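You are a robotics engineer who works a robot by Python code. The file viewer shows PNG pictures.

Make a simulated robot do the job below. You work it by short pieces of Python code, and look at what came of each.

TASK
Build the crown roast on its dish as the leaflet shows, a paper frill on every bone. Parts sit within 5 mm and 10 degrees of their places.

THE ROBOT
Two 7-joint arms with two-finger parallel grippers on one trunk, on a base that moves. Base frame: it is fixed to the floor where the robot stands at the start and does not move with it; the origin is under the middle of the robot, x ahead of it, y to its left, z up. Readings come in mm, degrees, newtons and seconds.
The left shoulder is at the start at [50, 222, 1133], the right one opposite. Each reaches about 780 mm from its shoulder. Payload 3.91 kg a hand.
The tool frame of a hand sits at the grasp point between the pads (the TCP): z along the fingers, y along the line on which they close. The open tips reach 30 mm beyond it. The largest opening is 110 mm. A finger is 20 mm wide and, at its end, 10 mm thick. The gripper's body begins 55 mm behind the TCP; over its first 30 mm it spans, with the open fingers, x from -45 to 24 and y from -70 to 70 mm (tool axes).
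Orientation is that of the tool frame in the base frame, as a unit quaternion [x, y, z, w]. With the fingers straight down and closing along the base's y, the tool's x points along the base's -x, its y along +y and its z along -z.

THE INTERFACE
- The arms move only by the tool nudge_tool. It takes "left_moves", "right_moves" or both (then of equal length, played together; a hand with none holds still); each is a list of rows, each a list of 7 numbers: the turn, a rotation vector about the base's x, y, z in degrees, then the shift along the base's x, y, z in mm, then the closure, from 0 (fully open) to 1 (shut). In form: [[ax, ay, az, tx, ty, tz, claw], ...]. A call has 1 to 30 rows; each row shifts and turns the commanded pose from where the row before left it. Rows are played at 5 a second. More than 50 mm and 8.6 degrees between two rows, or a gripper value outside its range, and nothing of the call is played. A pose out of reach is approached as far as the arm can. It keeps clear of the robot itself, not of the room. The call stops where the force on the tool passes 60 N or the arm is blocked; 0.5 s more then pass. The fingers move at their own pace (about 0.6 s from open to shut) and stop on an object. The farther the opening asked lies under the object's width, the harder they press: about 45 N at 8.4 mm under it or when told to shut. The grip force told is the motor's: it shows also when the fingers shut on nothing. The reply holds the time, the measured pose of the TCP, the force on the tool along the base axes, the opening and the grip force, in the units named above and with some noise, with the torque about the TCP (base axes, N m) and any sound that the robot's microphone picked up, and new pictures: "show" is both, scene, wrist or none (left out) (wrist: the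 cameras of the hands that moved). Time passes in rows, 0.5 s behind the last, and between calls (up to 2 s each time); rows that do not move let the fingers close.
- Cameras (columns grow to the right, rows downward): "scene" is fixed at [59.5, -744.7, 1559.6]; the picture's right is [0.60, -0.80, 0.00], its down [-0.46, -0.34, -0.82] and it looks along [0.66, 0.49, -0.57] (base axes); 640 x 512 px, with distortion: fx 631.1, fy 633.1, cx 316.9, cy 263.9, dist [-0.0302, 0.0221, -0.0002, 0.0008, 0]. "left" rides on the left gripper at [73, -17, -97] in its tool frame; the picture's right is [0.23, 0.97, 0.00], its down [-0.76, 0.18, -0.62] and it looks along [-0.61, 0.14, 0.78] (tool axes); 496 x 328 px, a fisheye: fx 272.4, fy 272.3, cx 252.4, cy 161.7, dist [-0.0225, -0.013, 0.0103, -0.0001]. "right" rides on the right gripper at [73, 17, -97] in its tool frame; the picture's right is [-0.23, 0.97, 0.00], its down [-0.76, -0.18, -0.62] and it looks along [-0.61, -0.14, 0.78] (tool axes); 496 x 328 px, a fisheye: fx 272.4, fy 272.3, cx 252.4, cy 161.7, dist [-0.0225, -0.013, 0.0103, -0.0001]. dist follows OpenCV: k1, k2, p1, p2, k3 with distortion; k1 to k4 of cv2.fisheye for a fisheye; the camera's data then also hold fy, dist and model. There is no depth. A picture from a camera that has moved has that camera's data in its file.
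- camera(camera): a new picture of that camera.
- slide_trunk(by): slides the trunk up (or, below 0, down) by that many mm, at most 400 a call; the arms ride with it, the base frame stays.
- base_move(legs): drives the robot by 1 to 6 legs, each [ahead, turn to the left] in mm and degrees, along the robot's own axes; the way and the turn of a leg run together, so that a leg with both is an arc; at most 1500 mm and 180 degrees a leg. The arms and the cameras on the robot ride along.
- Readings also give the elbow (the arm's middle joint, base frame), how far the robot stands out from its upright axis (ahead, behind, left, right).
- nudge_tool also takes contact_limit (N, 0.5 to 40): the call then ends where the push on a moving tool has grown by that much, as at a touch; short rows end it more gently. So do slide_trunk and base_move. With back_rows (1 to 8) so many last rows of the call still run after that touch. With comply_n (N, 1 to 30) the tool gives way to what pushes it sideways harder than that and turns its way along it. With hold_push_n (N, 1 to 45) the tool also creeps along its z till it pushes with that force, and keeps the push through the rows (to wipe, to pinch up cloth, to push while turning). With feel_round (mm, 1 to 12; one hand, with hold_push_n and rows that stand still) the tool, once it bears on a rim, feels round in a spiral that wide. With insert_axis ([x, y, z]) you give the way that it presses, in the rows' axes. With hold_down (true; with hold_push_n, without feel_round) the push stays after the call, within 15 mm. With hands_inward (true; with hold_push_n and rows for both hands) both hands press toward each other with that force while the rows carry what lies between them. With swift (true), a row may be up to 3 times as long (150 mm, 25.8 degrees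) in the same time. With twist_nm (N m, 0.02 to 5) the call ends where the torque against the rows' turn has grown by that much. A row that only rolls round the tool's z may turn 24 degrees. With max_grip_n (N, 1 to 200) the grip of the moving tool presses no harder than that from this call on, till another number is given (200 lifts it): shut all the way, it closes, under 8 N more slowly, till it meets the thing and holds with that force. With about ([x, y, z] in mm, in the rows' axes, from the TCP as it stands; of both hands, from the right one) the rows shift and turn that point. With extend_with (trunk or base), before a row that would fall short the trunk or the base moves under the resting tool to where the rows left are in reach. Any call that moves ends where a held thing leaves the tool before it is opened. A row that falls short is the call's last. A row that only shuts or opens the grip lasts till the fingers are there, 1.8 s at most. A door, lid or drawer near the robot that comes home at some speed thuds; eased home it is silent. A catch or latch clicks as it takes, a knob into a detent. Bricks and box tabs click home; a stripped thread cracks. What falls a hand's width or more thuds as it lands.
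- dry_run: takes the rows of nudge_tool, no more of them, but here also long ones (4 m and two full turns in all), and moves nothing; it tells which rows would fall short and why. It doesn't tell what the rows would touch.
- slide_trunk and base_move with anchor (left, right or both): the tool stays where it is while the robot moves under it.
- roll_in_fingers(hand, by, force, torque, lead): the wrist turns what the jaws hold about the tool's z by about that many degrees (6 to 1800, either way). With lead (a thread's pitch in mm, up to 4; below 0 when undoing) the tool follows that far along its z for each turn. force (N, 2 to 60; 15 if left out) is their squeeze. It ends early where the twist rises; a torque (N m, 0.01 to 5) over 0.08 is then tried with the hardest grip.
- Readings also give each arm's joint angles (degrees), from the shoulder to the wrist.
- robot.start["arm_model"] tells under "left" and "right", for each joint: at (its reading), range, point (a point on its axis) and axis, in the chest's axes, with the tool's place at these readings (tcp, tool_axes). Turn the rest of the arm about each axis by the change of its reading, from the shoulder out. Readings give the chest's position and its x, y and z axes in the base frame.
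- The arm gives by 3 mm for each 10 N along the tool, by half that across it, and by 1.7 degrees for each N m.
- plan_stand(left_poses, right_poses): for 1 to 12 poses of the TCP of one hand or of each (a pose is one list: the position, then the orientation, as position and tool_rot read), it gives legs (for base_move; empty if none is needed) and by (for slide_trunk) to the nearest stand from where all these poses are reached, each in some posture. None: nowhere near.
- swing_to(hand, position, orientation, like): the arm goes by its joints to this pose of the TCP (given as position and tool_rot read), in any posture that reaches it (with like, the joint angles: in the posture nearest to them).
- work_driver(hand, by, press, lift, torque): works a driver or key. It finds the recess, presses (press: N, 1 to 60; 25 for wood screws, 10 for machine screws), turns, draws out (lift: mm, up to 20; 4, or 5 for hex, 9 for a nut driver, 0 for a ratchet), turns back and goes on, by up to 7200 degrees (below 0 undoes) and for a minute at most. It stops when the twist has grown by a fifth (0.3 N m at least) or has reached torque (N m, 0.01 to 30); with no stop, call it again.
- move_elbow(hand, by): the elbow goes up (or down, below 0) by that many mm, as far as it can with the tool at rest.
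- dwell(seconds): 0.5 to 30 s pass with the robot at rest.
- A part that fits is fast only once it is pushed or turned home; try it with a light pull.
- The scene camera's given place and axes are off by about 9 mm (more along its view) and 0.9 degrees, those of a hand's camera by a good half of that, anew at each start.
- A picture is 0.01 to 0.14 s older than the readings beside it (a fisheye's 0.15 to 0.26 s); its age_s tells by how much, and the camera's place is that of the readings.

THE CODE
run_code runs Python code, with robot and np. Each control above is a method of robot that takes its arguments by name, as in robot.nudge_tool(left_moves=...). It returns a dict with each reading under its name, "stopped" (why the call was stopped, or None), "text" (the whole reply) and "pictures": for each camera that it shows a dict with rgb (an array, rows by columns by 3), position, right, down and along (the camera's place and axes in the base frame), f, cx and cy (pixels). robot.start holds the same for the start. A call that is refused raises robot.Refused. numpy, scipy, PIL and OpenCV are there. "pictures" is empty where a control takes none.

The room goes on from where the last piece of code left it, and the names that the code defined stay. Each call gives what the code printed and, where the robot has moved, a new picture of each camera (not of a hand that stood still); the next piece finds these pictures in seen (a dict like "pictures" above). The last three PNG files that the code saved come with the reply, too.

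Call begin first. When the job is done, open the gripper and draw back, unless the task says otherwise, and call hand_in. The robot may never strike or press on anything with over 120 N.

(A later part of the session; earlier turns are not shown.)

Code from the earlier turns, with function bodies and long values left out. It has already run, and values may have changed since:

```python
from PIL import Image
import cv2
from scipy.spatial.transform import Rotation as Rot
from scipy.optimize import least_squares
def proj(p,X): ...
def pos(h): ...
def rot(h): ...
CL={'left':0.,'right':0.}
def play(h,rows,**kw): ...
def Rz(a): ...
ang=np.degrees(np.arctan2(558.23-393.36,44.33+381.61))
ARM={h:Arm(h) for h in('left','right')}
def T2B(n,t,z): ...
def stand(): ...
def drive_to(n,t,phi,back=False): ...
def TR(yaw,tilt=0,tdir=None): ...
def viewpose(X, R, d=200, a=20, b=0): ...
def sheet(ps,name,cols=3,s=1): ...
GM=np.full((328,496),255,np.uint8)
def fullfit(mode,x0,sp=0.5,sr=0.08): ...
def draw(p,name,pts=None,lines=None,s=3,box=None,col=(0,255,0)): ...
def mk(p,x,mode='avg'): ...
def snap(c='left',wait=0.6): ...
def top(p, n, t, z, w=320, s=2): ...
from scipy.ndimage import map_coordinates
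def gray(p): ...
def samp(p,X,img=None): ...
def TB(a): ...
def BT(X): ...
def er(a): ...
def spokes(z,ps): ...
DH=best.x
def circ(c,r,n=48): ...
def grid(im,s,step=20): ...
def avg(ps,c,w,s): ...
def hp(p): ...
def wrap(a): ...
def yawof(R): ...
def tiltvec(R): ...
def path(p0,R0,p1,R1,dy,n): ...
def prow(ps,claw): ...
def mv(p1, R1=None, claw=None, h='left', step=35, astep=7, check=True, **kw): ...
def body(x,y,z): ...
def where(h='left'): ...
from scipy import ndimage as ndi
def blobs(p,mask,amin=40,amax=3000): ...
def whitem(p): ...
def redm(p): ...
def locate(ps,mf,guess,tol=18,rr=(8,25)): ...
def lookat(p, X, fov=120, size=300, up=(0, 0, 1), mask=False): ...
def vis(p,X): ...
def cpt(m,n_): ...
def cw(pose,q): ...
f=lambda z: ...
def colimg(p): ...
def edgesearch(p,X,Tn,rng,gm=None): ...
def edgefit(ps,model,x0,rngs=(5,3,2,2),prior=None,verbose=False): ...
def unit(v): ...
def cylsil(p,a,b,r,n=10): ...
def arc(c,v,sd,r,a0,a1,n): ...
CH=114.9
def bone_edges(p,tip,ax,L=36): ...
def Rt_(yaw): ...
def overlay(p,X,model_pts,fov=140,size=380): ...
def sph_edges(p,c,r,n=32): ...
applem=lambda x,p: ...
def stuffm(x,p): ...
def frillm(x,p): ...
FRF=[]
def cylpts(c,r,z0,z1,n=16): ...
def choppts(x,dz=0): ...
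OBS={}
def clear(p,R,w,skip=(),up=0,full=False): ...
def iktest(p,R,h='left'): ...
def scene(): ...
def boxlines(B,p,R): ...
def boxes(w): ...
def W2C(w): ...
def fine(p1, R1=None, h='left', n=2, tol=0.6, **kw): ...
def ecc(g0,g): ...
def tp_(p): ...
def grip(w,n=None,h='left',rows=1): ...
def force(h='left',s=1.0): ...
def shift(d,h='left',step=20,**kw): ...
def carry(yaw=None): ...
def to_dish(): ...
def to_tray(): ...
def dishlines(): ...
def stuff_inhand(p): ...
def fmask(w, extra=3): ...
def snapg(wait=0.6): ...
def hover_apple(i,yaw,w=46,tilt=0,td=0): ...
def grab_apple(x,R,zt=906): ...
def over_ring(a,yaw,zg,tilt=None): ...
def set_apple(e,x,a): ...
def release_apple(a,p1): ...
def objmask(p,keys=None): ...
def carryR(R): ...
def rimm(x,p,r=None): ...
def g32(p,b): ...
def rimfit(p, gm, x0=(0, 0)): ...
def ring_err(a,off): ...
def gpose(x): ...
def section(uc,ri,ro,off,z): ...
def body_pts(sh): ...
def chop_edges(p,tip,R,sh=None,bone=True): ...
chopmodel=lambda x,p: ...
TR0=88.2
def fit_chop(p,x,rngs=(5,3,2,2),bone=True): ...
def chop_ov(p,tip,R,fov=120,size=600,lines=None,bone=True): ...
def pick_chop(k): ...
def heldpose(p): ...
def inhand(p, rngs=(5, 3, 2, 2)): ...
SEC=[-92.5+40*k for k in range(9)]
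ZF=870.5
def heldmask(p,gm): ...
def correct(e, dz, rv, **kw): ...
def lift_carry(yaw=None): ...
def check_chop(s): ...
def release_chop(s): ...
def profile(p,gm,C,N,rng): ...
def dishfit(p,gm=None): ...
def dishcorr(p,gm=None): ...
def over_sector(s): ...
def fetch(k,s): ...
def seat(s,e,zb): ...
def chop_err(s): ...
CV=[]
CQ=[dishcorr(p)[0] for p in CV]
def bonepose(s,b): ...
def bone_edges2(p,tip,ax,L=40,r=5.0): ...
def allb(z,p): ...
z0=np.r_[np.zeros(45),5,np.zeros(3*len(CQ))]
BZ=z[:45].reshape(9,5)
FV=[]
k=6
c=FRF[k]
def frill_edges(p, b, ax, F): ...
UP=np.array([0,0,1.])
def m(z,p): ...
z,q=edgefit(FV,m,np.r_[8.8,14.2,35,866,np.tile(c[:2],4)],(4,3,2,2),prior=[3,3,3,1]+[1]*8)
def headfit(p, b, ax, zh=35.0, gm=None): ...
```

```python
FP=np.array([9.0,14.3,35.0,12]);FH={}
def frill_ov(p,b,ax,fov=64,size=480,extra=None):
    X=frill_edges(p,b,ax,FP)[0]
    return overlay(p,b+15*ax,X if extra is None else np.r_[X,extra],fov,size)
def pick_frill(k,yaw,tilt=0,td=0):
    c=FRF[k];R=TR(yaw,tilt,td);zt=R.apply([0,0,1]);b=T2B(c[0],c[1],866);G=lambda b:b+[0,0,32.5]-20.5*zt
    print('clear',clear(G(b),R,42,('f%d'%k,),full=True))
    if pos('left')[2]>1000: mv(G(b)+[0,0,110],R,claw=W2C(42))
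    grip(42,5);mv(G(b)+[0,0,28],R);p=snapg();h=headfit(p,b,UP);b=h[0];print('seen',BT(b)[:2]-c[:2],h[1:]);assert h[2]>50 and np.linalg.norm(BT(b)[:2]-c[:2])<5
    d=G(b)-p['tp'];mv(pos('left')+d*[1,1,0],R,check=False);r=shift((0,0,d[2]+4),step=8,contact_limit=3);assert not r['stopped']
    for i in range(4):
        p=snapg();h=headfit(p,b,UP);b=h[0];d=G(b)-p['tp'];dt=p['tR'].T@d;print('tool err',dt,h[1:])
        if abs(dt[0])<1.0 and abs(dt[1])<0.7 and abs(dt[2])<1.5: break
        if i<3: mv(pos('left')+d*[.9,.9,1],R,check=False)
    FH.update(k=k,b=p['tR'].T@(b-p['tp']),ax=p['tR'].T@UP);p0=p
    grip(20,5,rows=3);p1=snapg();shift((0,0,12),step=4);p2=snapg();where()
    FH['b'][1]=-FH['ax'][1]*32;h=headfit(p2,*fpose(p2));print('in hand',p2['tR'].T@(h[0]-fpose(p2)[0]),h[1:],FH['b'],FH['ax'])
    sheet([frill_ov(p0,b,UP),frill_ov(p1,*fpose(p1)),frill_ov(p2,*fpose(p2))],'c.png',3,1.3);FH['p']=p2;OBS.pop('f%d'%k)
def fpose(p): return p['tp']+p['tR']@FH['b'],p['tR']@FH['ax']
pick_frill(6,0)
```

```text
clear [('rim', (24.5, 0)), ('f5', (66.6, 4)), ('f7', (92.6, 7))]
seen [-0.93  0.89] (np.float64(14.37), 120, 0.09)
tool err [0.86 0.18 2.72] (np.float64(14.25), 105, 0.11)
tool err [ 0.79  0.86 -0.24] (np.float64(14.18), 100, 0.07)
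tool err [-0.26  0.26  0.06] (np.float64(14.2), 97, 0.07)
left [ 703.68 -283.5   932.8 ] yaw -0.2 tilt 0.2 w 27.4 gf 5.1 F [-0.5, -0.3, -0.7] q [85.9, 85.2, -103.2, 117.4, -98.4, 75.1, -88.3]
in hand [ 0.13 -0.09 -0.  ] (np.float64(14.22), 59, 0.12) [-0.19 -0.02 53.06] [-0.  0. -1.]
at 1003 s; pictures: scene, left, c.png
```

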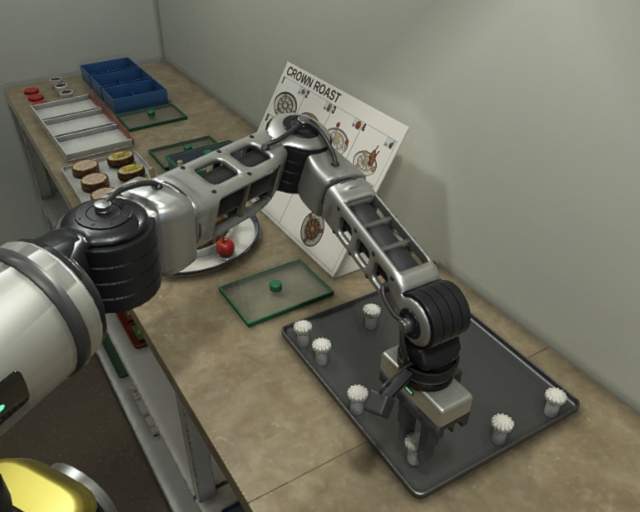

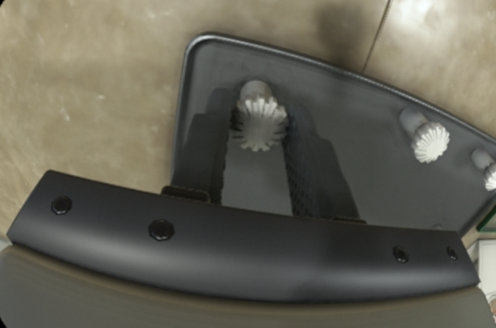

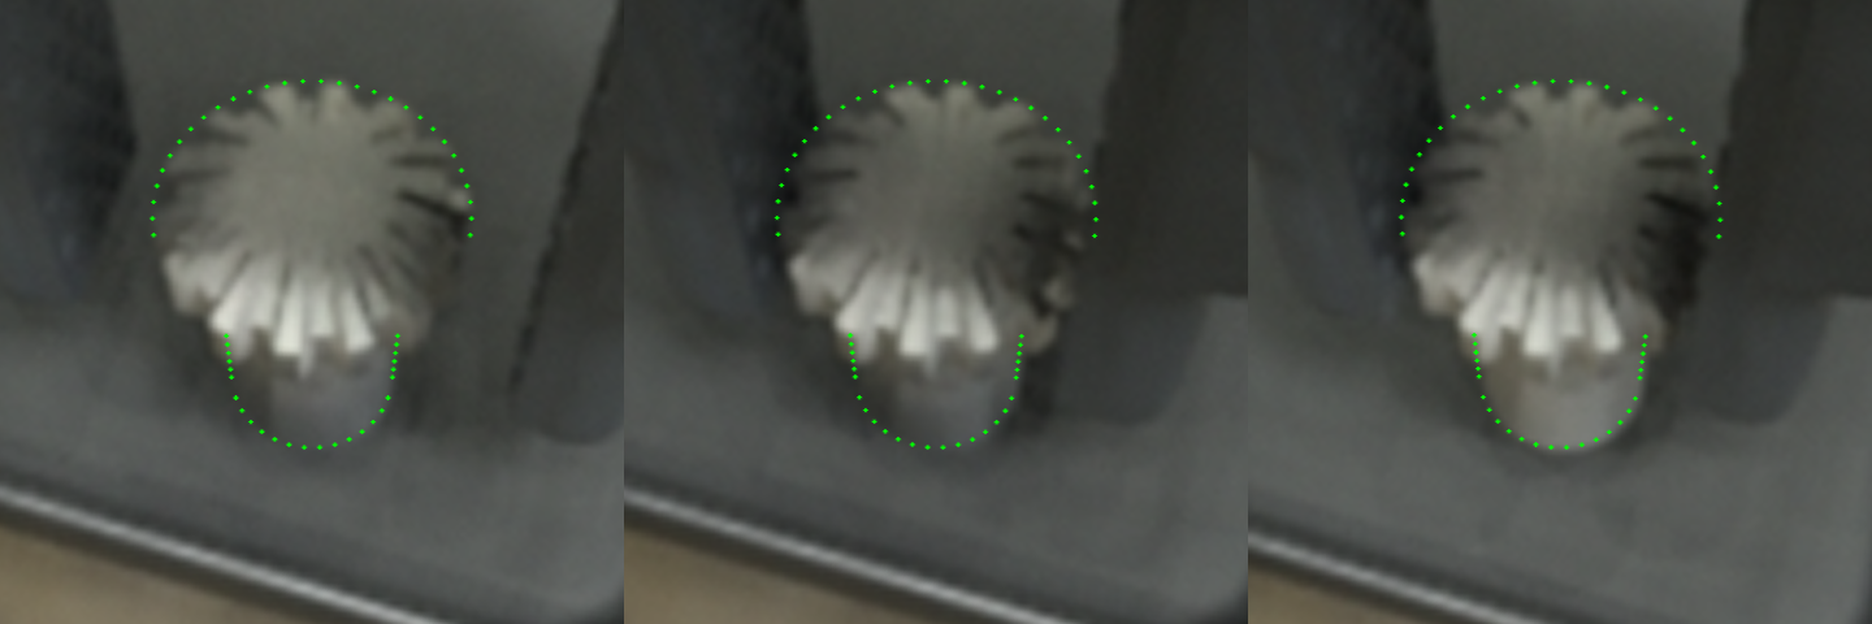

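```python
def frill_goal(s,h,b=None,ax=None):
    # tool pose with the sleeve's mouth h above the bone's tip, camera on the outer side
    b=FH['b'] if b is None else b;fa=FH['ax'] if ax is None else ax
    tip,A=bonepose(s,BZ[s]);R0=TR(SEC[s]+180);u=R0.apply(fa);c=np.cross(u,A)
    R=Rot.from_rotvec(c/np.linalg.norm(c)*np.arctan2(np.linalg.norm(c),u@A))*R0
    return tip+h*A-R.apply(b),R
def evalstand(st,poses):
    c=T2B(st[0],st[1],1202);A=Rz(st[2]-ang).as_matrix();worst=1e9;qs=None
    for p,R in poses:
        best=-1e9
        for j7 in(-140,0,140):
            q,e=ARM['left'].ik(A.T@(p-c),A.T@R.as_matrix(),[68,105,-75,105,-88,85,j7],margin=0)
            mg=min(np.min(q-ARM['left'].rg[:,0]),np.min(ARM['left'].rg[:,1]-q),q[3]-35) if e<1 else -e
            if mg>best: best=mg;qb=q
        if best<worst: worst=best;qs=qb
    return worst,qs
cands=[(195,150,-35),(195,50,-35),(195,-30,-20),(195,250,-35),(100,150,-30),(100,50,-20),(100,280,-25),(195,330,-40)]
for s in range(9):
    poses=[frill_goal(s,h) for h in(-28,50)];print(s,[int(evalstand(st,poses)[0]) for st in cands],evalstand(cands[0],poses)[1].round())
```

```text
0 [0, 4, 1, 0, 0, 0, 6, 0] [ 98.  81. -85. 122. -85. 115. -16.]
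1 [0, 0, 0, 0, 0, 2, 1, 0] [101.  78. -90.  98. -84. 115.   4.]
2 [0, 5, 0, 0, -8, -33, -16, 1] [100.  81. -89.  80. -85. 115.  24.]
3 [3, 1, -22, 4, -11, -44, -4, 7] [ 73.  93. -61.  77. -80. 112.  50.]
4 [18, 14, 0, 20, 6, -5, 9, 23] [ 71. 115. -67.  90. -68.  97.  81.]
5 [11, 11, 19, 15, 25, 15, 22, 7] [ 77. 135. -74. 112. -67.  86. 121.]
6 [-4, -2, 17, -17, 0, 8, 17, -37] [ 90. 147. -73. 136. -75.  87. 172.]
7 [-33, -6, 15, -41, 10, 22, 6, -30] [  83.  130.  -62.  144.  -75.   93. -122.]
8 [-7, 0, 11, 2, 2, 6, 0, 2] [ -7. 147. -24. 144.  96. -37. 128.]
at 1003 s; pictures: none, as the robot has not moved
```

```python
def evalstand(st,poses):
    c=T2B(st[0],st[1],1202);A=Rz(st[2]-ang).as_matrix();worst=1e9;qs=None
    for p,R in poses:
        best=-1e9
        for j7 in(-140,0,140):
            for q0 in([68,105,-75,105,-88,85],[100,105,-85,105,-70,85],[120,95,-100,105,-60,85]):
                q,e=ARM['left'].ik(A.T@(p-c),A.T@R.as_matrix(),q0+[j7],margin=0,it=30)
                mg=min(np.min(q-ARM['left'].rg[:,0]),np.min(ARM['left'].rg[:,1]-q),q[3]-35) if e<1 else -e
                if mg>best: best=mg;qb=q
        if best<worst: worst=best;qs=qb
    return worst,qs
cands=[(195,150,-35),(195,50,-35),(195,-30,-20),(195,250,-35),(100,150,-30),(100,50,-20),(195,330,-40),(195,200,-55)]
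for s in range(9):
    poses=[frill_goal(s,h) for h in(-28,40)];ev=[evalstand(st,poses) for st in cands];i=int(np.argmax([e[0] for e in ev]));print(s,[int(e[0]) for e in ev],cands[i],ev[i][1].round())
```

```text
0 [4, 6, 5, 11, 11, 14, 13, 9] (100, 50, -20) [ 112.   61. -110.   89.  -90.  101.  -48.]
1 [4, 0, 9, 9, 10, 12, 11, 6] (100, 50, -20) [ 107.   46. -113.   49.  -82.  102.  -32.]
2 [3, 0, 8, 9, -4, -25, 11, 8] (195, 330, -40) [ 111.   66. -108.   83.  -72.  103.   45.]
3 [5, 3, -13, 10, -7, -37, 13, 16] (195, 200, -55) [ 69. 125. -74.  89. -67.  98.  48.]
4 [20, 16, 6, 22, 12, -2, 25, 4] (195, 330, -40) [ 72. 108. -65. 111. -69.  89. 113.]
5 [14, 12, 21, 15, 27, 18, 7, -41] (100, 150, -30) [ 71. 109. -66.  92. -72.  87. 123.]
6 [-4, -2, 20, -18, 0, 8, -38, -77] (195, -30, -20) [ 98. 126. -81. 105. -83.  93. 147.]
7 [-33, -6, 15, -42, 10, 22, -31, -59] (100, 50, -20) [  95.  103.  -82.  122.  -95.   92. -135.]
8 [-8, 0, 11, 3, 11, 15, 9, -39] (100, 50, -20) [ 116.   82. -106.  116.  -97.  100.  -80.]
at 1003 s; pictures: none, as the robot has not moved
```

```python
OBS['crownfrills']=np.zeros((1,3))
def bones_err(s,name=None):
    # place of this picture relative to the crown: shift (3) from all bones in view and the dish's rim
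    p=snapg();q,d=dishcorr(p);b,fa=fpose(q)
    gm=q['gm'].copy();H=np.r_[arc(b,*perp(fa),9.6,0,350,24)[0],arc(b+33*fa,*perp(fa),15.5,0,350,24)[0]]
    for P_ in(H,): cv2.fillConvexPoly(gm,cv2.convexHull(np.round(proj(q,P_)).astype(np.int32)),0)
    for j in FDONE: 
        t_,a_=bonepose(j,BZ[j]);cv2.fillConvexPoly(gm,cv2.convexHull(np.round(proj(q,np.r_[arc(t_-30*a_,*perp(a_),11,0,350,24)[0],arc(t_+8*a_,*perp(a_),17,0,350,24)[0]])).astype(np.int32)),0)
    q['gm']=gm
    def m(o,p):
        E=[bone_edges2(p,bonepose(j,BZ[j])[0]+o,bonepose(j,BZ[j])[1],L=44,r=5.35) for j in range(9)]
        X,Tn,W=(np.concatenate([e[k] for e in E]) for k in range(3));W=W*np.repeat([1.0 if j==s else 0.5 for j in range(9)],32);return X,Tn,W
    o,qq=edgefit([q],m,np.zeros(3),(4,3,2),prior=[1,1,1])
    tip,A=bonepose(s,BZ[s]);tip=tip+o;v=b-tip;h=v@A;lat=v-h*A
    rv=np.degrees(np.cross(fa,A));a=SEC[s]
    print('dish',d[0][:2],'bones',BT(o),qq,'| h %.1f'%h,'rad/tan %.2f %.2f'%(lat@TB(er(a))/np.cos(np.radians(14.3)),lat@TB(er(a+90))),'tilt err %.1f'%np.linalg.norm(rv))
    X,Tn,W=m(o,q);uv=proj(q,X);X=X[map_coordinates(gm,[uv[:,1],uv[:,0]],order=0)>0]
    im=overlay(q,b,np.r_[frill_edges(q,b,fa,FP)[0],X],80,640)
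    return lat,h,A,rv,im,q
def perp(a): u=unit(np.cross(a,[0.3,1,0]));return u,np.cross(a,u)
FDONE=[]
def mvb(d,rv=(0,0,0),step=10,**kw):
    # shift in base axes; a small turn about the sleeve's mouth
    R1=Rot.from_rotvec(rv,degrees=True);ft=rot('left').apply(FH['b']);d=np.array(d)+ft-R1.apply(ft);n=int(max(1,np.ceil(np.linalg.norm(d)/step)))
    return play('left',[list(map(float,np.r_[np.array(rv)/n,d/n,CL['left']]))]*n,**kw)
def carry_frill(yaw=120):
    shift((0,0,60),step=20);shift((0,0,1100-pos('left')[2]),step=35);mv(body(400,330,1110),TR(yaw))
carry_frill(60);drive_to(100,150,-30,back=True)
g,R=frill_goal(0,45);mv(g+[0,0,15],R);mv(g,R);where()
lat,h,A,rv,im,q=bones_err(0);Image.fromarray(im).save('a.png')
```

```text
legs [[0.0, -14.788975659235575], [-360.23420850791433, 0.0], [0.0, 43.410137366678555]] stand [103.7  144.58 -29.94]
left [ 664.66  280.22 1082.1 ] yaw 87.7 tilt 14.7 w 27.4 gf 6.2 F [-1.1, -0.1, 0.2] q [100.7, 65.8, -92.2, 96.2, -92.3, 109.7, -33.5]
dish [-1.07 -2.26] bones [ 0.12 -0.1   0.18] (173, 0.18) | h 44.0 rad/tan -1.37 0.33 tilt err 0.2
at 1016 s; pictures: scene, right, left, a.png
```

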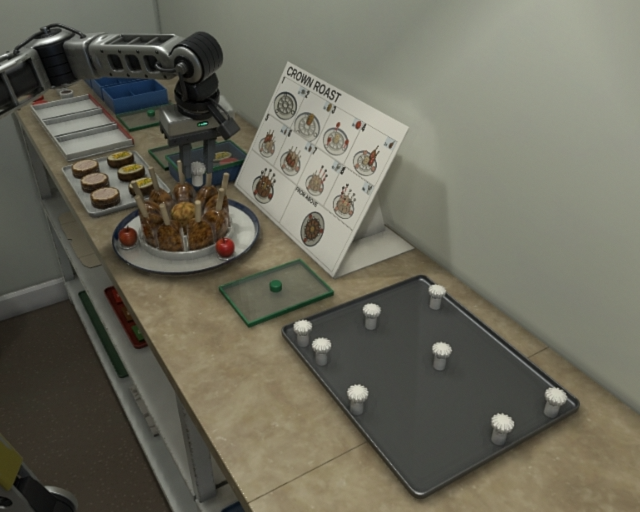

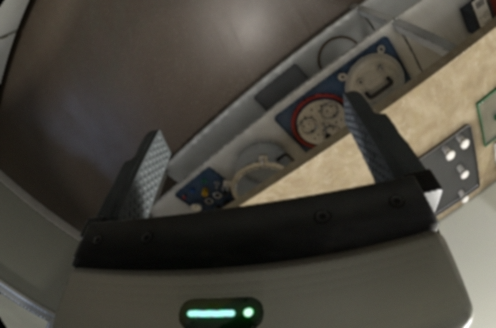

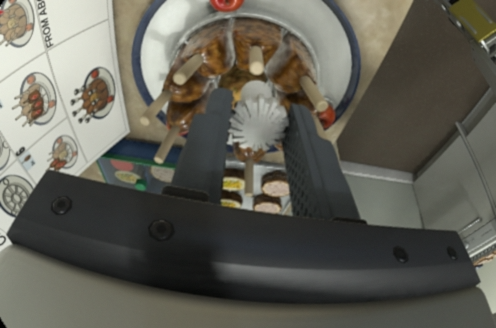

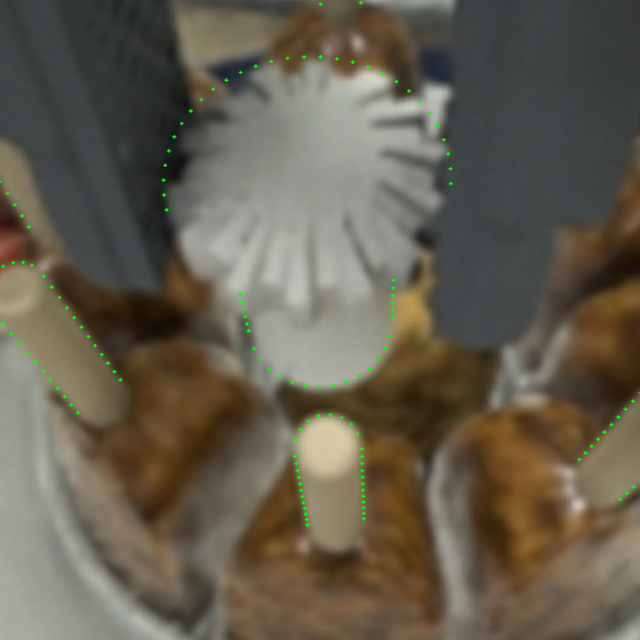

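```python
def mouthfit(q,apply=True):
    b,fa=fpose(q);u,v=q['tR'][:,0],q['tR'][:,1];q=dict(q);q['gm']=np.full_like(GM,255)
    def m(y,p):
        X,Tn,W=frill_edges(p,b+y[0]*u+y[1]*v,fa,[8.9,14.3,35,7]);return X[:26],Tn[:26],W[:26]
    y,qq=edgefit([q],m,[0,0],(3,2,2),prior=[1,1]);print('mouth',y,qq)
    if apply and np.linalg.norm(y)<1.5: FH['b']=FH['b']+0.8*np.array([y[0],y[1],0])
    return y
def approach(s,lat,h,A,rv):
    ims=[]
    for hh in(16,7,3):
        r=mvb(-lat-(h-hh)*A,rv*(np.linalg.norm(rv)>0.5),contact_limit=2.5);assert not r['stopped']
        lat,h,A,rv,im,q=bones_err(s);ims.append(im)
    for i in range(3):
        if np.linalg.norm(lat)<0.6: break
        mvb(-lat*0.8-(h-3)*A*0.5);lat,h,A,rv,im,q=bones_err(s);ims[-1]=im
    sheet(ims,'a.png',3);return lat,h,A,rv
mouthfit(q);lat,h,A,rv,im,q=bones_err(0);lat,h,A,rv=approach(0,lat,h,A,rv)
```

```text
mouth [ 0.42 -0.56] (26, 0.22)
dish [-1.13 -2.33] bones [ 0.17 -0.09  0.15] (170, 0.17) | h 44.1 rad/tan -1.12 0.79 tilt err 0.2
dish [ 0.24 -1.42] bones [-0.06 -0.16  0.33] (135, 0.21) | h 15.3 rad/tan -0.78 0.10 tilt err 0.3
dish [ 0.26 -1.77] bones [-0.11 -0.27  0.3 ] (115, 0.22) | h 7.4 rad/tan -0.39 -0.42 tilt err 0.4
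dish [-0.54 -2.26] bones [-0.15 -0.57 -0.12] (106, 0.22) | h 3.0 rad/tan 0.39 0.85 tilt err 0.4
dish [-0.56 -2.29] bones [-0.11 -0.57 -0.09] (104, 0.22) | h 3.0 rad/tan 0.31 0.85 tilt err 0.4
dish [ 0.05 -2.5 ] bones [-0.22 -0.19  0.29] (105, 0.22) | h 3.3 rad/tan -0.30 -0.65 tilt err 0.4
dish [-0.28 -2.17] bones [-0.17 -0.24  0.09] (102, 0.22) | h 3.2 rad/tan 0.24 0.25 tilt err 0.4
at 1024 s; pictures: scene, left, a.png
```

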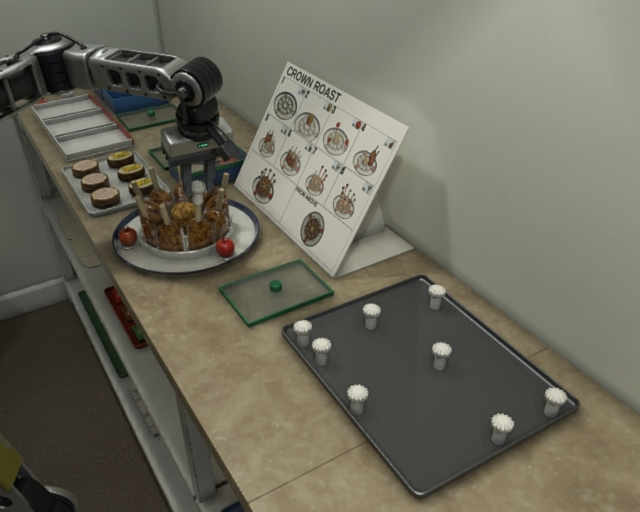

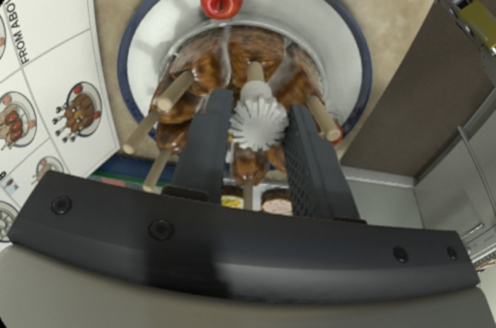

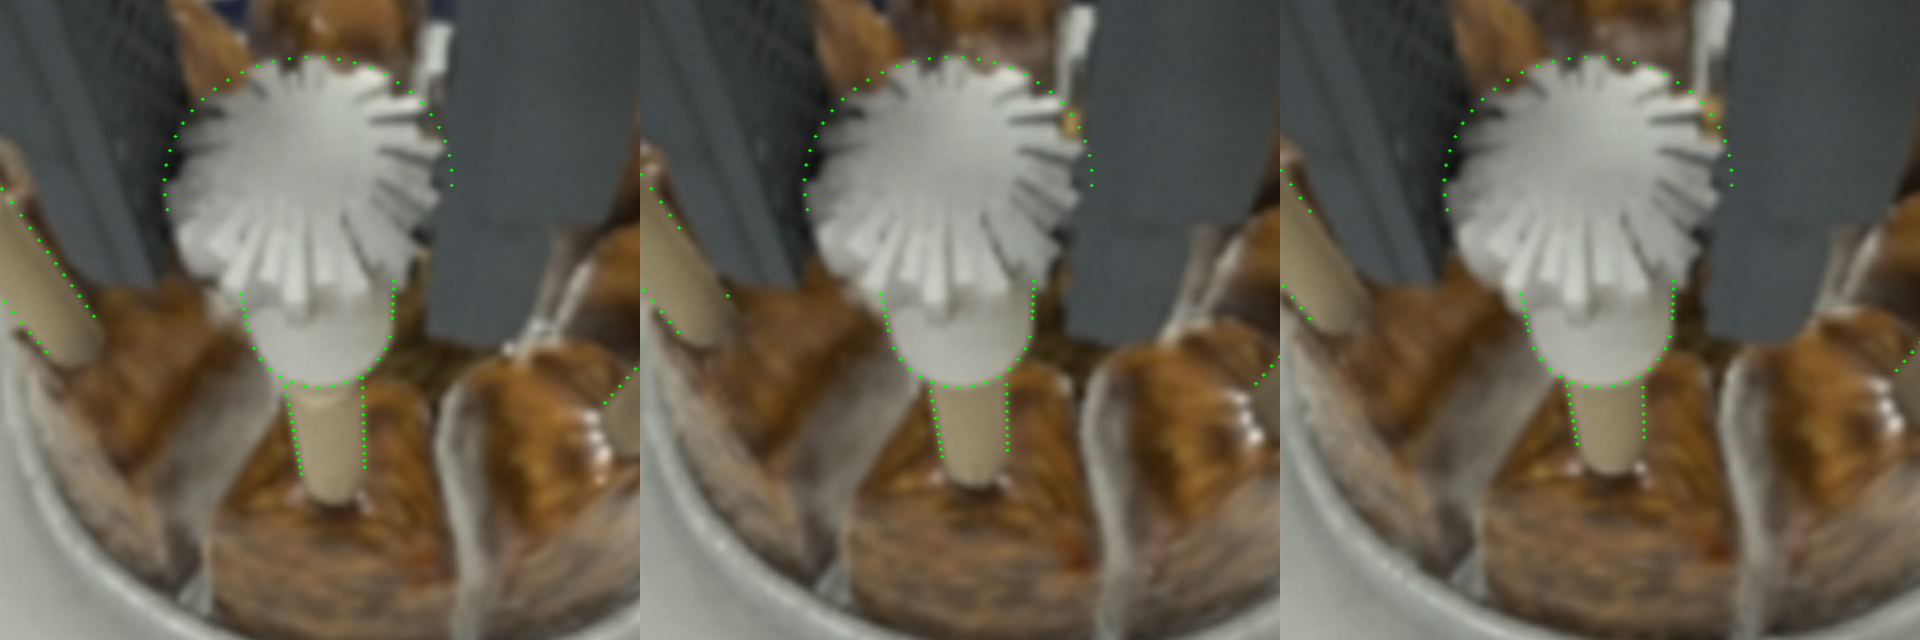

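```python
def insert(s,lat,h,A,stages=(-5,-13,-20,-27,-34),lim=2.2):
    ims=[]
    for hh in stages:
        r=mvb(-lat*0.7-(h-hh)*A,step=1,contact_limit=lim);lat,h,A,rv,im,q=bones_err(s);ims.append(im)
        if r['stopped']: break
    print(force());sheet(ims[-3:],'a.png',3);return lat,h,A,q
lat,h,A,q=insert(0,lat,h,A)
```

```text
dish [-1.13 -2.25] bones [ 0.05 -0.13  0.45] (101, 0.24) | h -4.9 rad/tan -0.67 0.33 tilt err 0.4
dish [-0.49 -2.21] bones [-0.08 -0.51 -0.11] (84, 0.23) | h -13.4 rad/tan -0.25 0.38 tilt err 0.4
dish [ 0.47 -2.09] bones [-0.29 -0.61  0.11] (79, 0.24) | h -19.7 rad/tan 0.58 -1.23 tilt err 0.3
STOPPED: stopped in row 4 (left hand): the force on the tool changed by as much as was asked; the commanded pose now lies on the row's line, as far along as the tool got
dish [-0.99 -1.74] bones [-0.09 -0.5   0.08] (76, 0.24) | h -21.3 rad/tan 0.30 -0.64 tilt err 0.4
[-0.24  0.34 -0.1 ]
at 1035 s; pictures: scene, left, a.png
```

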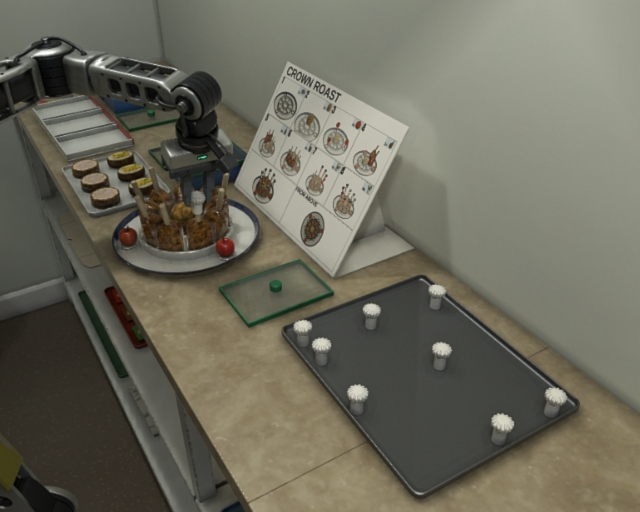

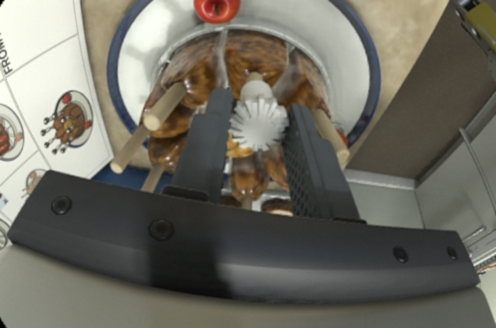

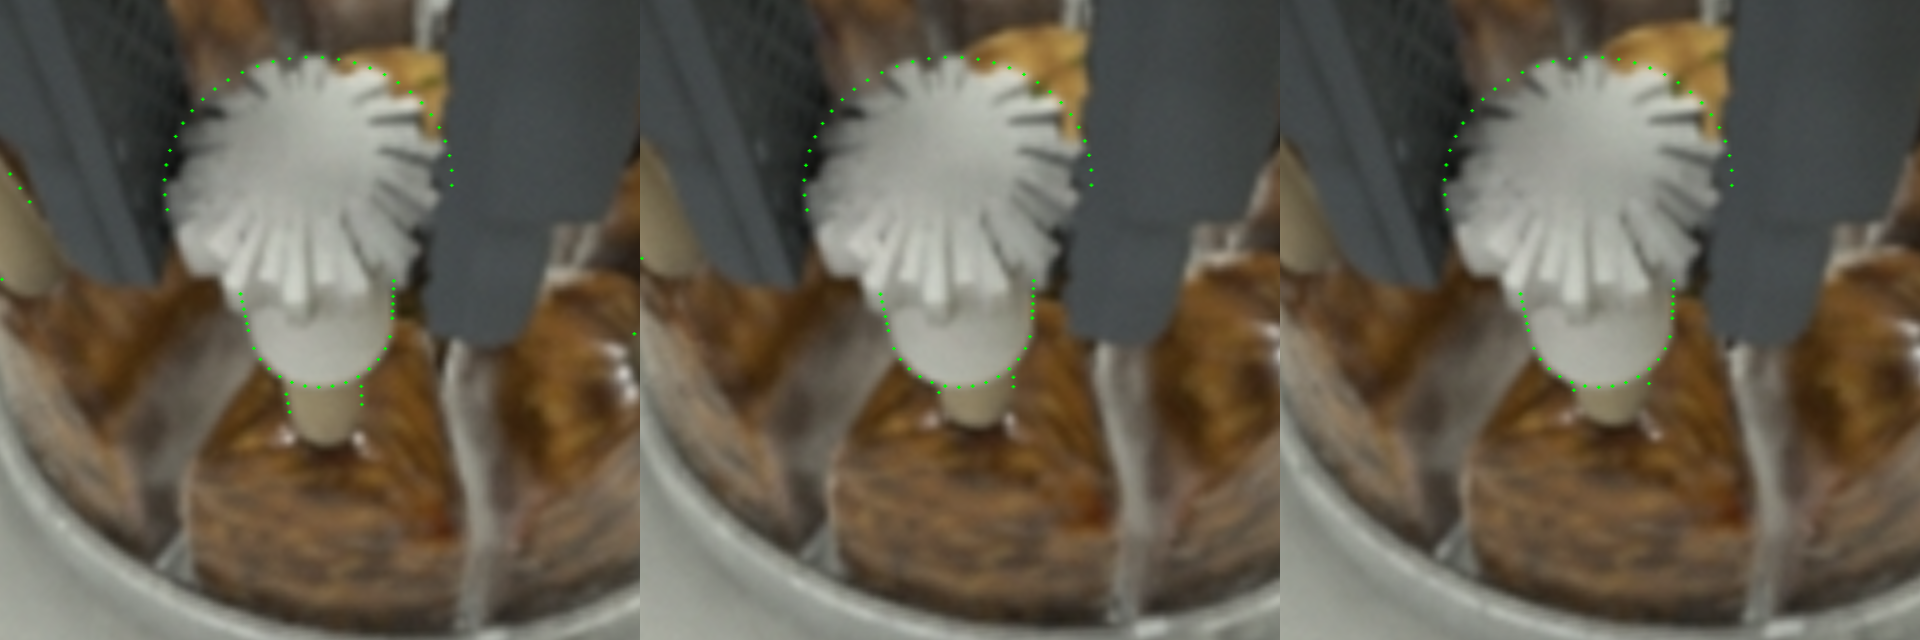

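```python
r=mvb(-4*A,step=0.7,contact_limit=2.5);lat,h,A,rv,im0,q=bones_err(0);print(force())
FPOS={}
def release_frill(s,im0=None):
    tip,A=bonepose(s,BZ[s]);grip(38,rows=2);p=snapg();q1=dishcorr(p)[0];mvb(30*A,step=6);p=snapg();q2=dishcorr(p)[0];mvb(25*A,step=12)
    b=tip-22*A
    for q in(q1,q2):
        hd=headfit(q,b,A);v=hd[0]-b;print('head off rad/tan %.1f %.1f'%(v@TB(er(SEC[s])),v@TB(er(SEC[s]+90))),hd[1:])
    FDONE.append(s);OBS['F%d'%s]=np.r_[arc(b+35*A,*perp(A),15,0,350,24)[0],arc(b+28*A,*perp(A),15,0,350,24)[0],arc(b+40*A,*perp(A),8,0,350,12)[0],arc(b,*perp(A),9,0,350,12)[0]]
    sheet(([im0] if im0 is not None else [])+[overlay(q,b,frill_edges(q,b,A,FP)[0],80,640) for q in(q1,q2)],'b.png',3)
release_frill(0,im0)
```

```text
STOPPED: stopped in row 4 (left hand): the force on the tool changed by as much as was asked; the commanded pose now lies on the row's line, as far along as the tool got
dish [-1.04 -1.81] bones [-0.08 -0.53  0.13] (79, 0.24) | h -21.4 rad/tan 0.46 -0.62 tilt err 0.4
[ 0.8  -0.12 -0.6 ]
head off rad/tan -0.0 -0.9 (np.float64(14.27), 107, 0.13)
head off rad/tan -0.5 -0.8 (np.float64(14.41), 110, 0.08)
at 1042 s; pictures: scene, left, b.png
```

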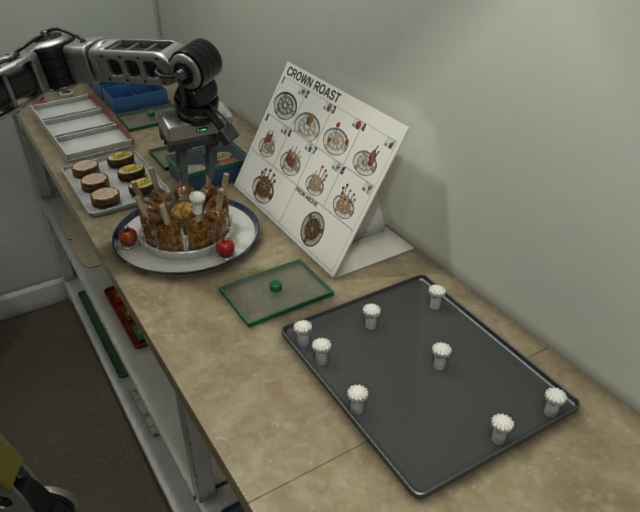

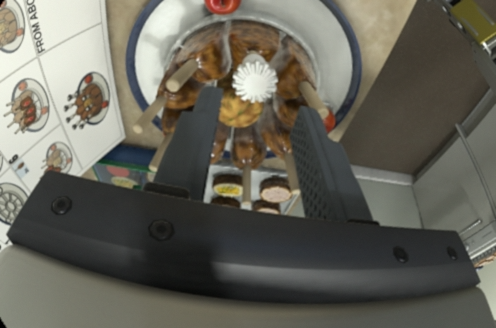

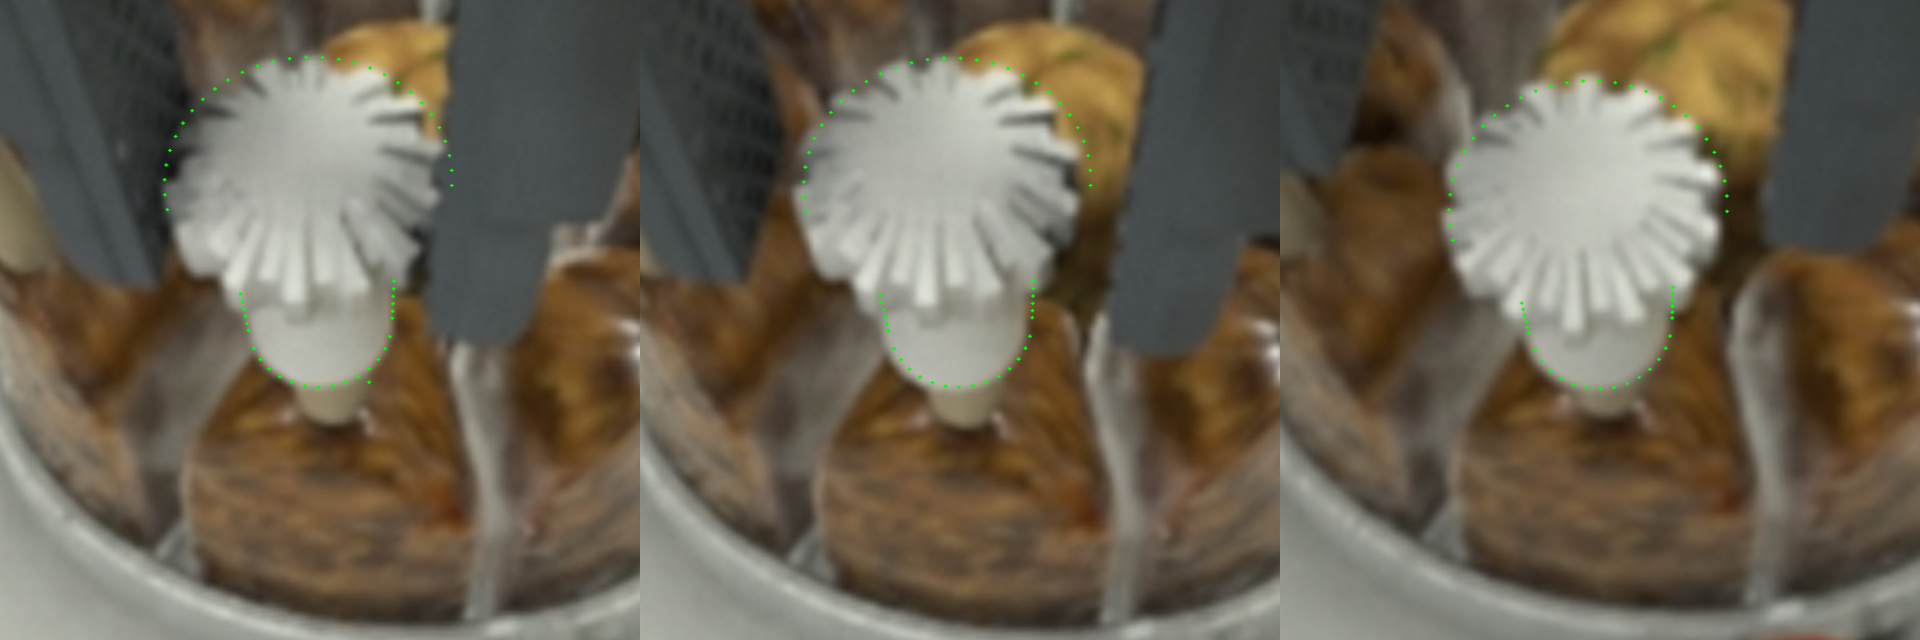

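```python
STANDS={1:(100,150,-30),2:(195,300,-38),3:(195,260,-48),4:(195,250,-35),5:(100,150,-30),6:(195,-30,-20),7:(100,50,-20),8:(100,50,-20)}
def leave():
    q=pos('left');q[2]=1110;mv(q);mv(body(400,330,1110),TR(stand()[2]+150))
def fetch_frill(k,s,yaw=60):
    leave();to_tray();pick_frill(k,yaw);carry_frill(110);drive_to(*STANDS[s],back=True)
    g,R=frill_goal(s,45);print('clear',clear(frill_goal(s,-22)[0],R,38,('c%d'%s,),full=True));mv(g+[0,0,15],R);mv(g,R);where()
    lat,h,A,rv,im,q=bones_err(s);mouthfit(q);lat,h,A,rv,im,q=bones_err(s);return approach(s,lat,h,A,rv)
lat,h,A,rv=fetch_frill(5,1)
```

```text
legs [[0.0, -44.73329383325273], [345.36092801415447, 0.0], [0.0, 14.661946906231321]] stand [ 195.8  -191.43  -59.96]
clear [('rim', (17.0, 3)), ('f1', (73.8, 4)), ('f4', (104.7, 6))]
seen [-1.81 -2.16] (np.float64(14.3), 114, 0.07)
tool err [-0.42  0.19  5.39] (np.float64(14.35), 97, 0.07)
tool err [ 1.16  0.33 -0.43] (np.float64(14.18), 90, 0.07)
tool err [ 0.13  0.12 -0.38] (np.float64(14.17), 95, 0.09)
left [ 696.16 -166.    930.4 ] yaw 59.8 tilt 0.4 w 28.2 gf 6.9 F [0.6, 0.2, -0.1] q [82.6, 111.4, -102.9, 127.0, -100.3, 72.5, -43.3]
in hand [ 0.05 -0.09  0.  ] (np.float64(14.14), 60, 0.11) [ 0.2   0.12 52.62] [-0. -0. -1.]
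legs [[0.0, -14.405491752701693], [-355.8269041339001, 0.0], [0.0, 44.33979822304434]] stand [ 99.01 147.27 -29.55]
clear [('F0', (14.9, 3)), ('c2', (25.2, 0)), ('c0', (26.0, 3))]
left [ 738.81  306.13 1081.  ] yaw 127.6 tilt 14.6 w 28.2 gf 7.9 F [-0.1, 0.4, 0.5] q [99.2, 54.6, -93.9, 62.2, -90.7, 109.8, -16.3]
dish [ 0.24 -2.04] bones [-0.25  0.29  1.06] (131, 0.26) | h 43.8 rad/tan -0.51 2.12 tilt err 0.1
mouth [ 0.34 -0.42] (26, 0.25)
dish [ 0.18 -1.97] bones [-0.14  0.24  0.9 ] (132, 0.26) | h 43.9 rad/tan -0.36 2.46 tilt err 0.1
dish [ 0.96 -1.58] bones [-0.03 -0.2   0.39] (114, 0.25) | h 16.0 rad/tan -1.12 -1.28 tilt err 0.0
dish [ 0.26 -2.32] bones [ 0.18 -0.6  -0.29] (97, 0.26) | h 6.9 rad/tan 0.68 0.64 tilt err 0.1
dish [ 0.07 -1.96] bones [ 0.04 -0.14  0.21] (96, 0.26) | h 3.7 rad/tan -0.24 0.18 tilt err 0.1
at 1080 s; pictures: scene, right, left, c.png, a.png
```

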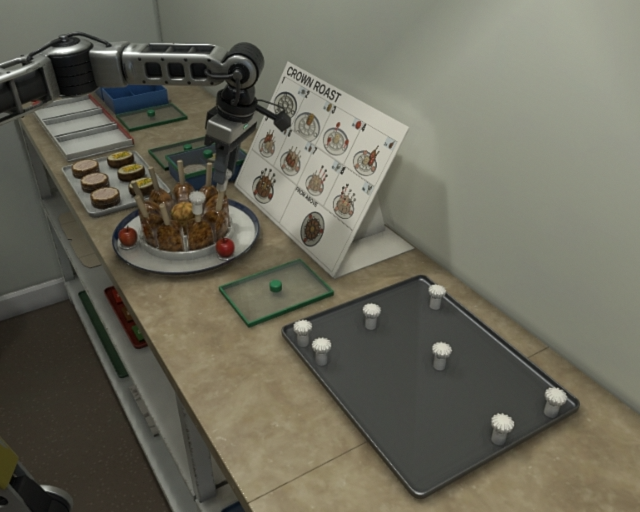

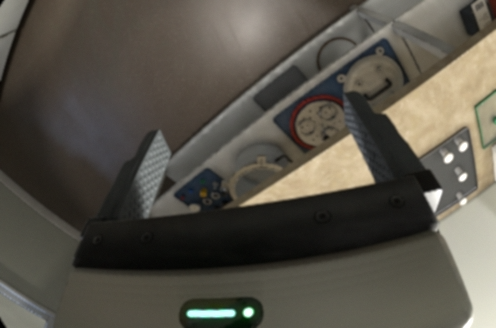

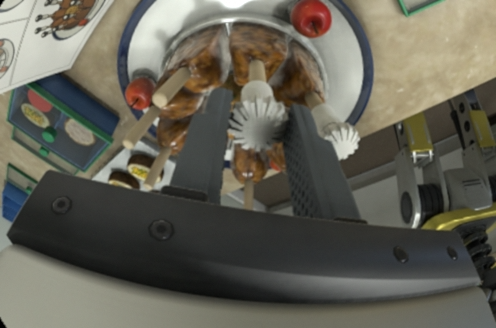

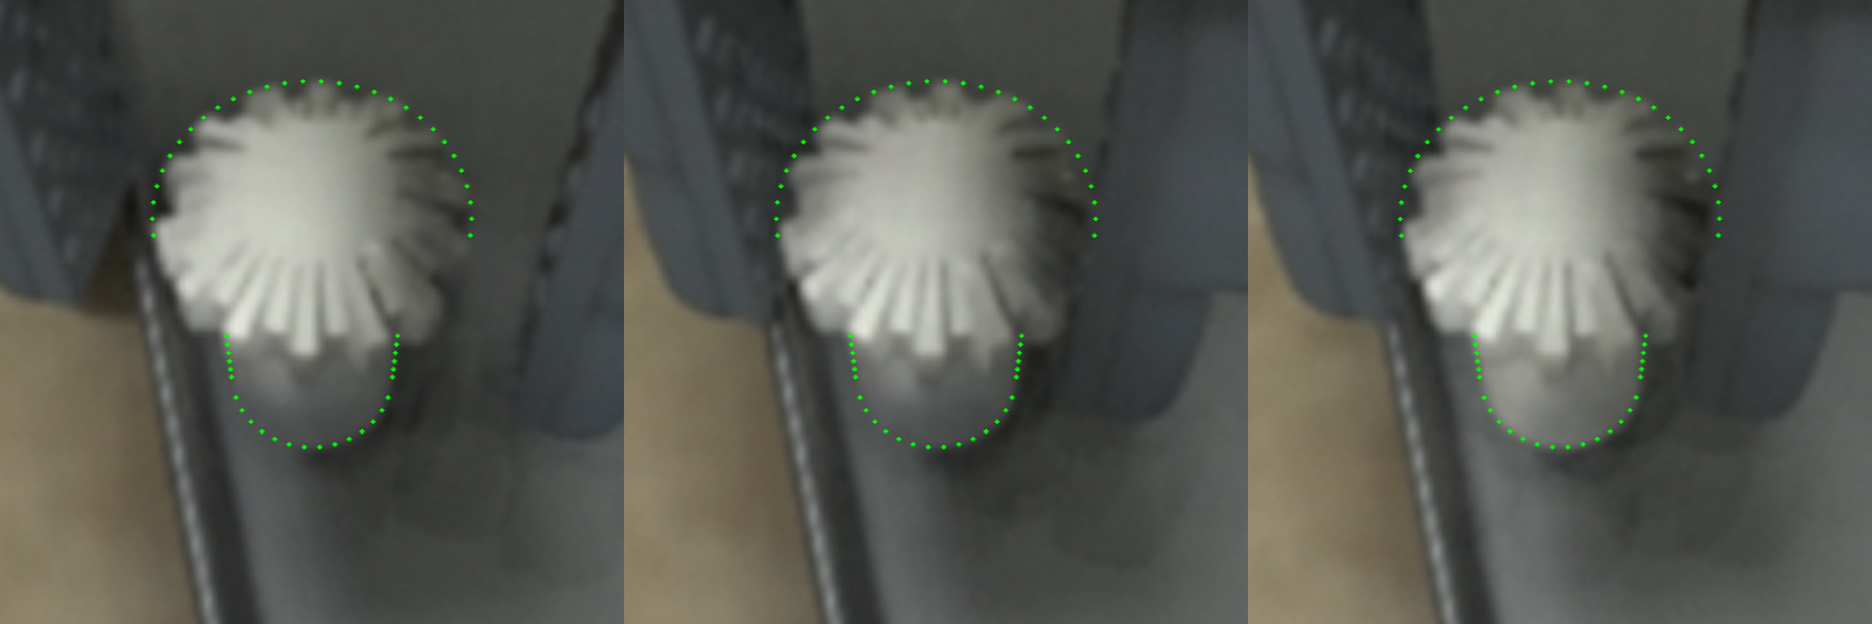

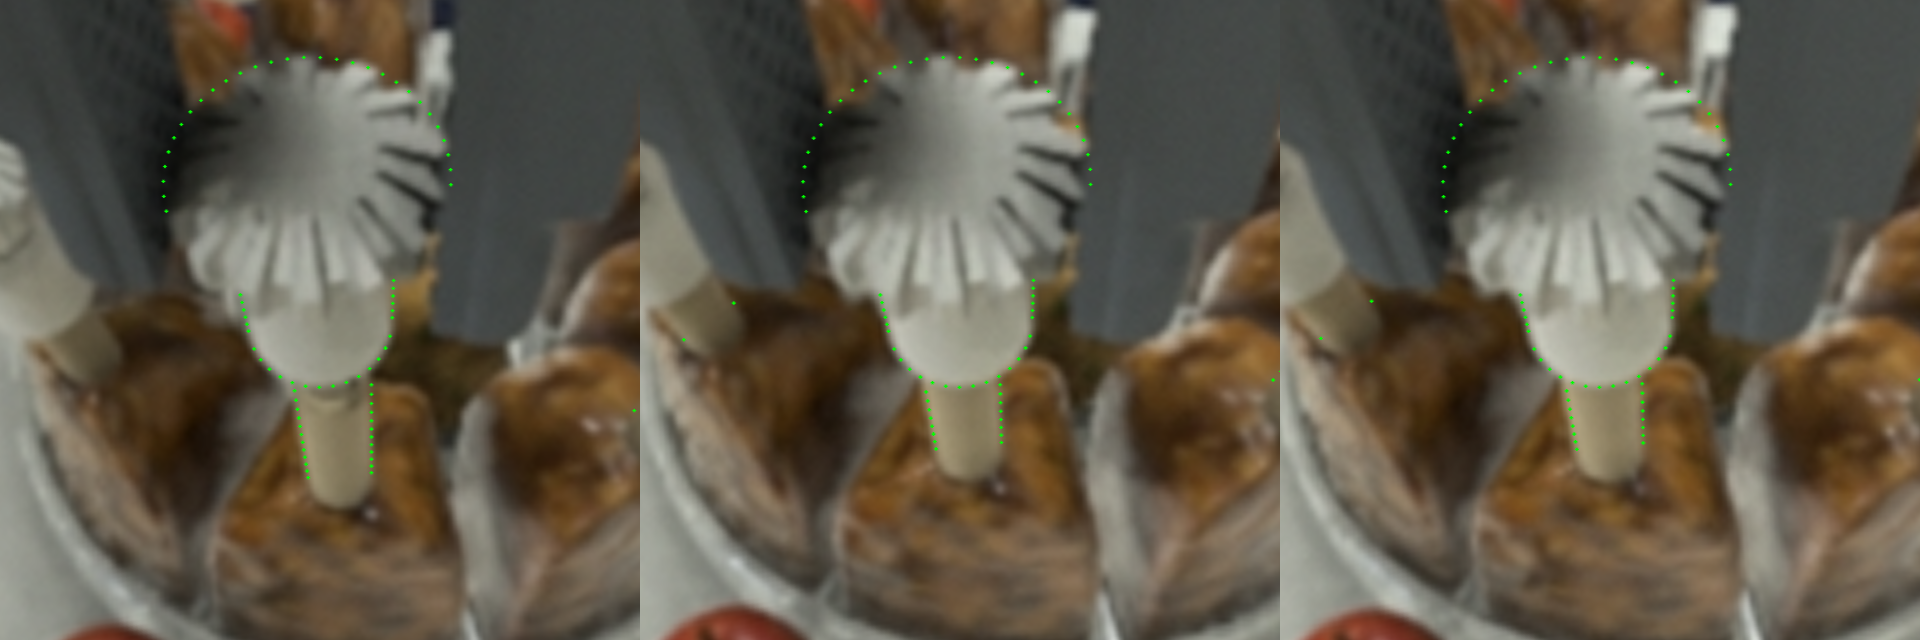

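```python
def put_on(s,lat,h,A):
    ims=[];n=0
    for hh in(-5,-12,-19,-26,-26,-26):
        r=mvb(-lat*0.7-(h-hh)*A,step=1,contact_limit=2.4);lat,h,A,rv,im,q=bones_err(s);ims.append(im)
        if r['stopped']:
            if h<-19.8: break
            n+=1
            if h>-3 or n>1: sheet(ims[-3:],'b.png',3);raise RuntimeError('stopped early')
    assert -24.5<h<-19.8,h
    release_frill(s,im)
put_on(1,lat,h,A);lat,h,A,rv=fetch_frill(4,2)
```

```text
dish [ 0.77 -1.61] bones [ 0.   -0.01  0.24] (84, 0.24) | h -5.0 rad/tan 0.10 0.22 tilt err 0.0
dish [-0.04 -1.37] bones [ 0.29 -0.45 -0.17] (75, 0.22) | h -10.9 rad/tan -0.11 0.06 tilt err 0.1
dish [ 0.39 -1.39] bones [ 0.13 -0.19 -0.09] (68, 0.21) | h -19.3 rad/tan -0.03 -0.69 tilt err 0.0
STOPPED: stopped in row 5 (left hand): the force on the tool changed by as much as was asked; the commanded pose now lies on the row's line, as far along as the tool got
dish [ 0.   -0.22] bones [ 0.61 -0.42 -0.95] (66, 0.27) | h -21.3 rad/tan -0.38 -0.27 tilt err 0.0
head off rad/tan 0.2 -0.2 (np.float64(14.18), 83, 0.09)
head off rad/tan -1.3 -0.6 (np.float64(14.39), 104, 0.14)
legs [[0.0, -44.52824479178406], [350.3287478290004, 0.0], [0.0, 14.053351457876147]] stand [ 196.98 -187.    -59.34]
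clear [('rim', (89.0, 0)), ('f2', (90.0, 4)), ('wall', (99.2, 9))]
seen [-0.51  0.04] (np.float64(14.33), 120, 0.05)
tool err [0.33 0.31 2.38] (np.float64(14.21), 118, 0.08)
tool err [ 0.54 -0.43  0.39] (np.float64(14.2), 117, 0.06)
left [ 855.14 -161.18  932.4 ] yaw 60.5 tilt 0.4 w 27.5 gf 6.1 F [0.4, 0.5, -0.1] q [87.9, 95.2, -103.7, 86.8, -88.6, 74.5, -68.8]
in hand [-0.07 -0.1  -0.  ] (np.float64(14.27), 62, 0.03) [ 0.4  -0.14 53.39] [ 0.  0. -1.]
legs [[0.0, -30.49362809984075], [-487.78086848325324, 0.0], [0.0, 51.8071636130224]] stand [194.66 302.14 -37.79]
clear [('F1', (17.5, 3)), ('c3', (24.8, 0)), ('c1', (27.6, 3))]
left [ 779.63  369.65 1082.6 ] yaw 167.2 tilt 14.2 w 27.5 gf 6.1 F [-0.3, -0.9, -0.3] q [97.6, 66.9, -88.2, 82.3, -78.6, 109.7, 42.9]
dish [ 0.97 -1.92] bones [-0.22  0.22  0.23] (136, 0.25) | h 44.6 rad/tan -0.25 -0.34 tilt err 0.4
mouth [ 0.33 -0.32] (25, 0.26)
dish [ 1.08 -1.98] bones [-0.15  0.2   0.23] (137, 0.25) | h 44.7 rad/tan -0.17 -0.15 tilt err 0.4
dish [ 1.09 -0.7 ] bones [ 0.06 -0.26  0.46] (108, 0.24) | h 16.4 rad/tan 0.12 -0.09 tilt err 0.3
dish [ 0.14 -0.7 ] bones [ 0.23 -0.23  0.21] (96, 0.24) | h 7.1 rad/tan -0.18 0.25 tilt err 0.2
dish [ 0.22 -1.3 ] bones [ 0.36 -0.01  0.05] (91, 0.27) | h 2.9 rad/tan -0.76 0.74 tilt err 0.3
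dish [ 0.75 -1.24] bones [ 0.27 -0.5   0.1 ] (89, 0.23) | h 3.0 rad/tan 0.52 -0.32 tilt err 0.2
dish [ 0.72 -1.19] bones [ 0.34 -0.53  0.12] (88, 0.24) | h 3.1 rad/tan 0.51 -0.29 tilt err 0.2
at 1136 s; pictures: scene, right, left, b.png, c.png, a.png
```

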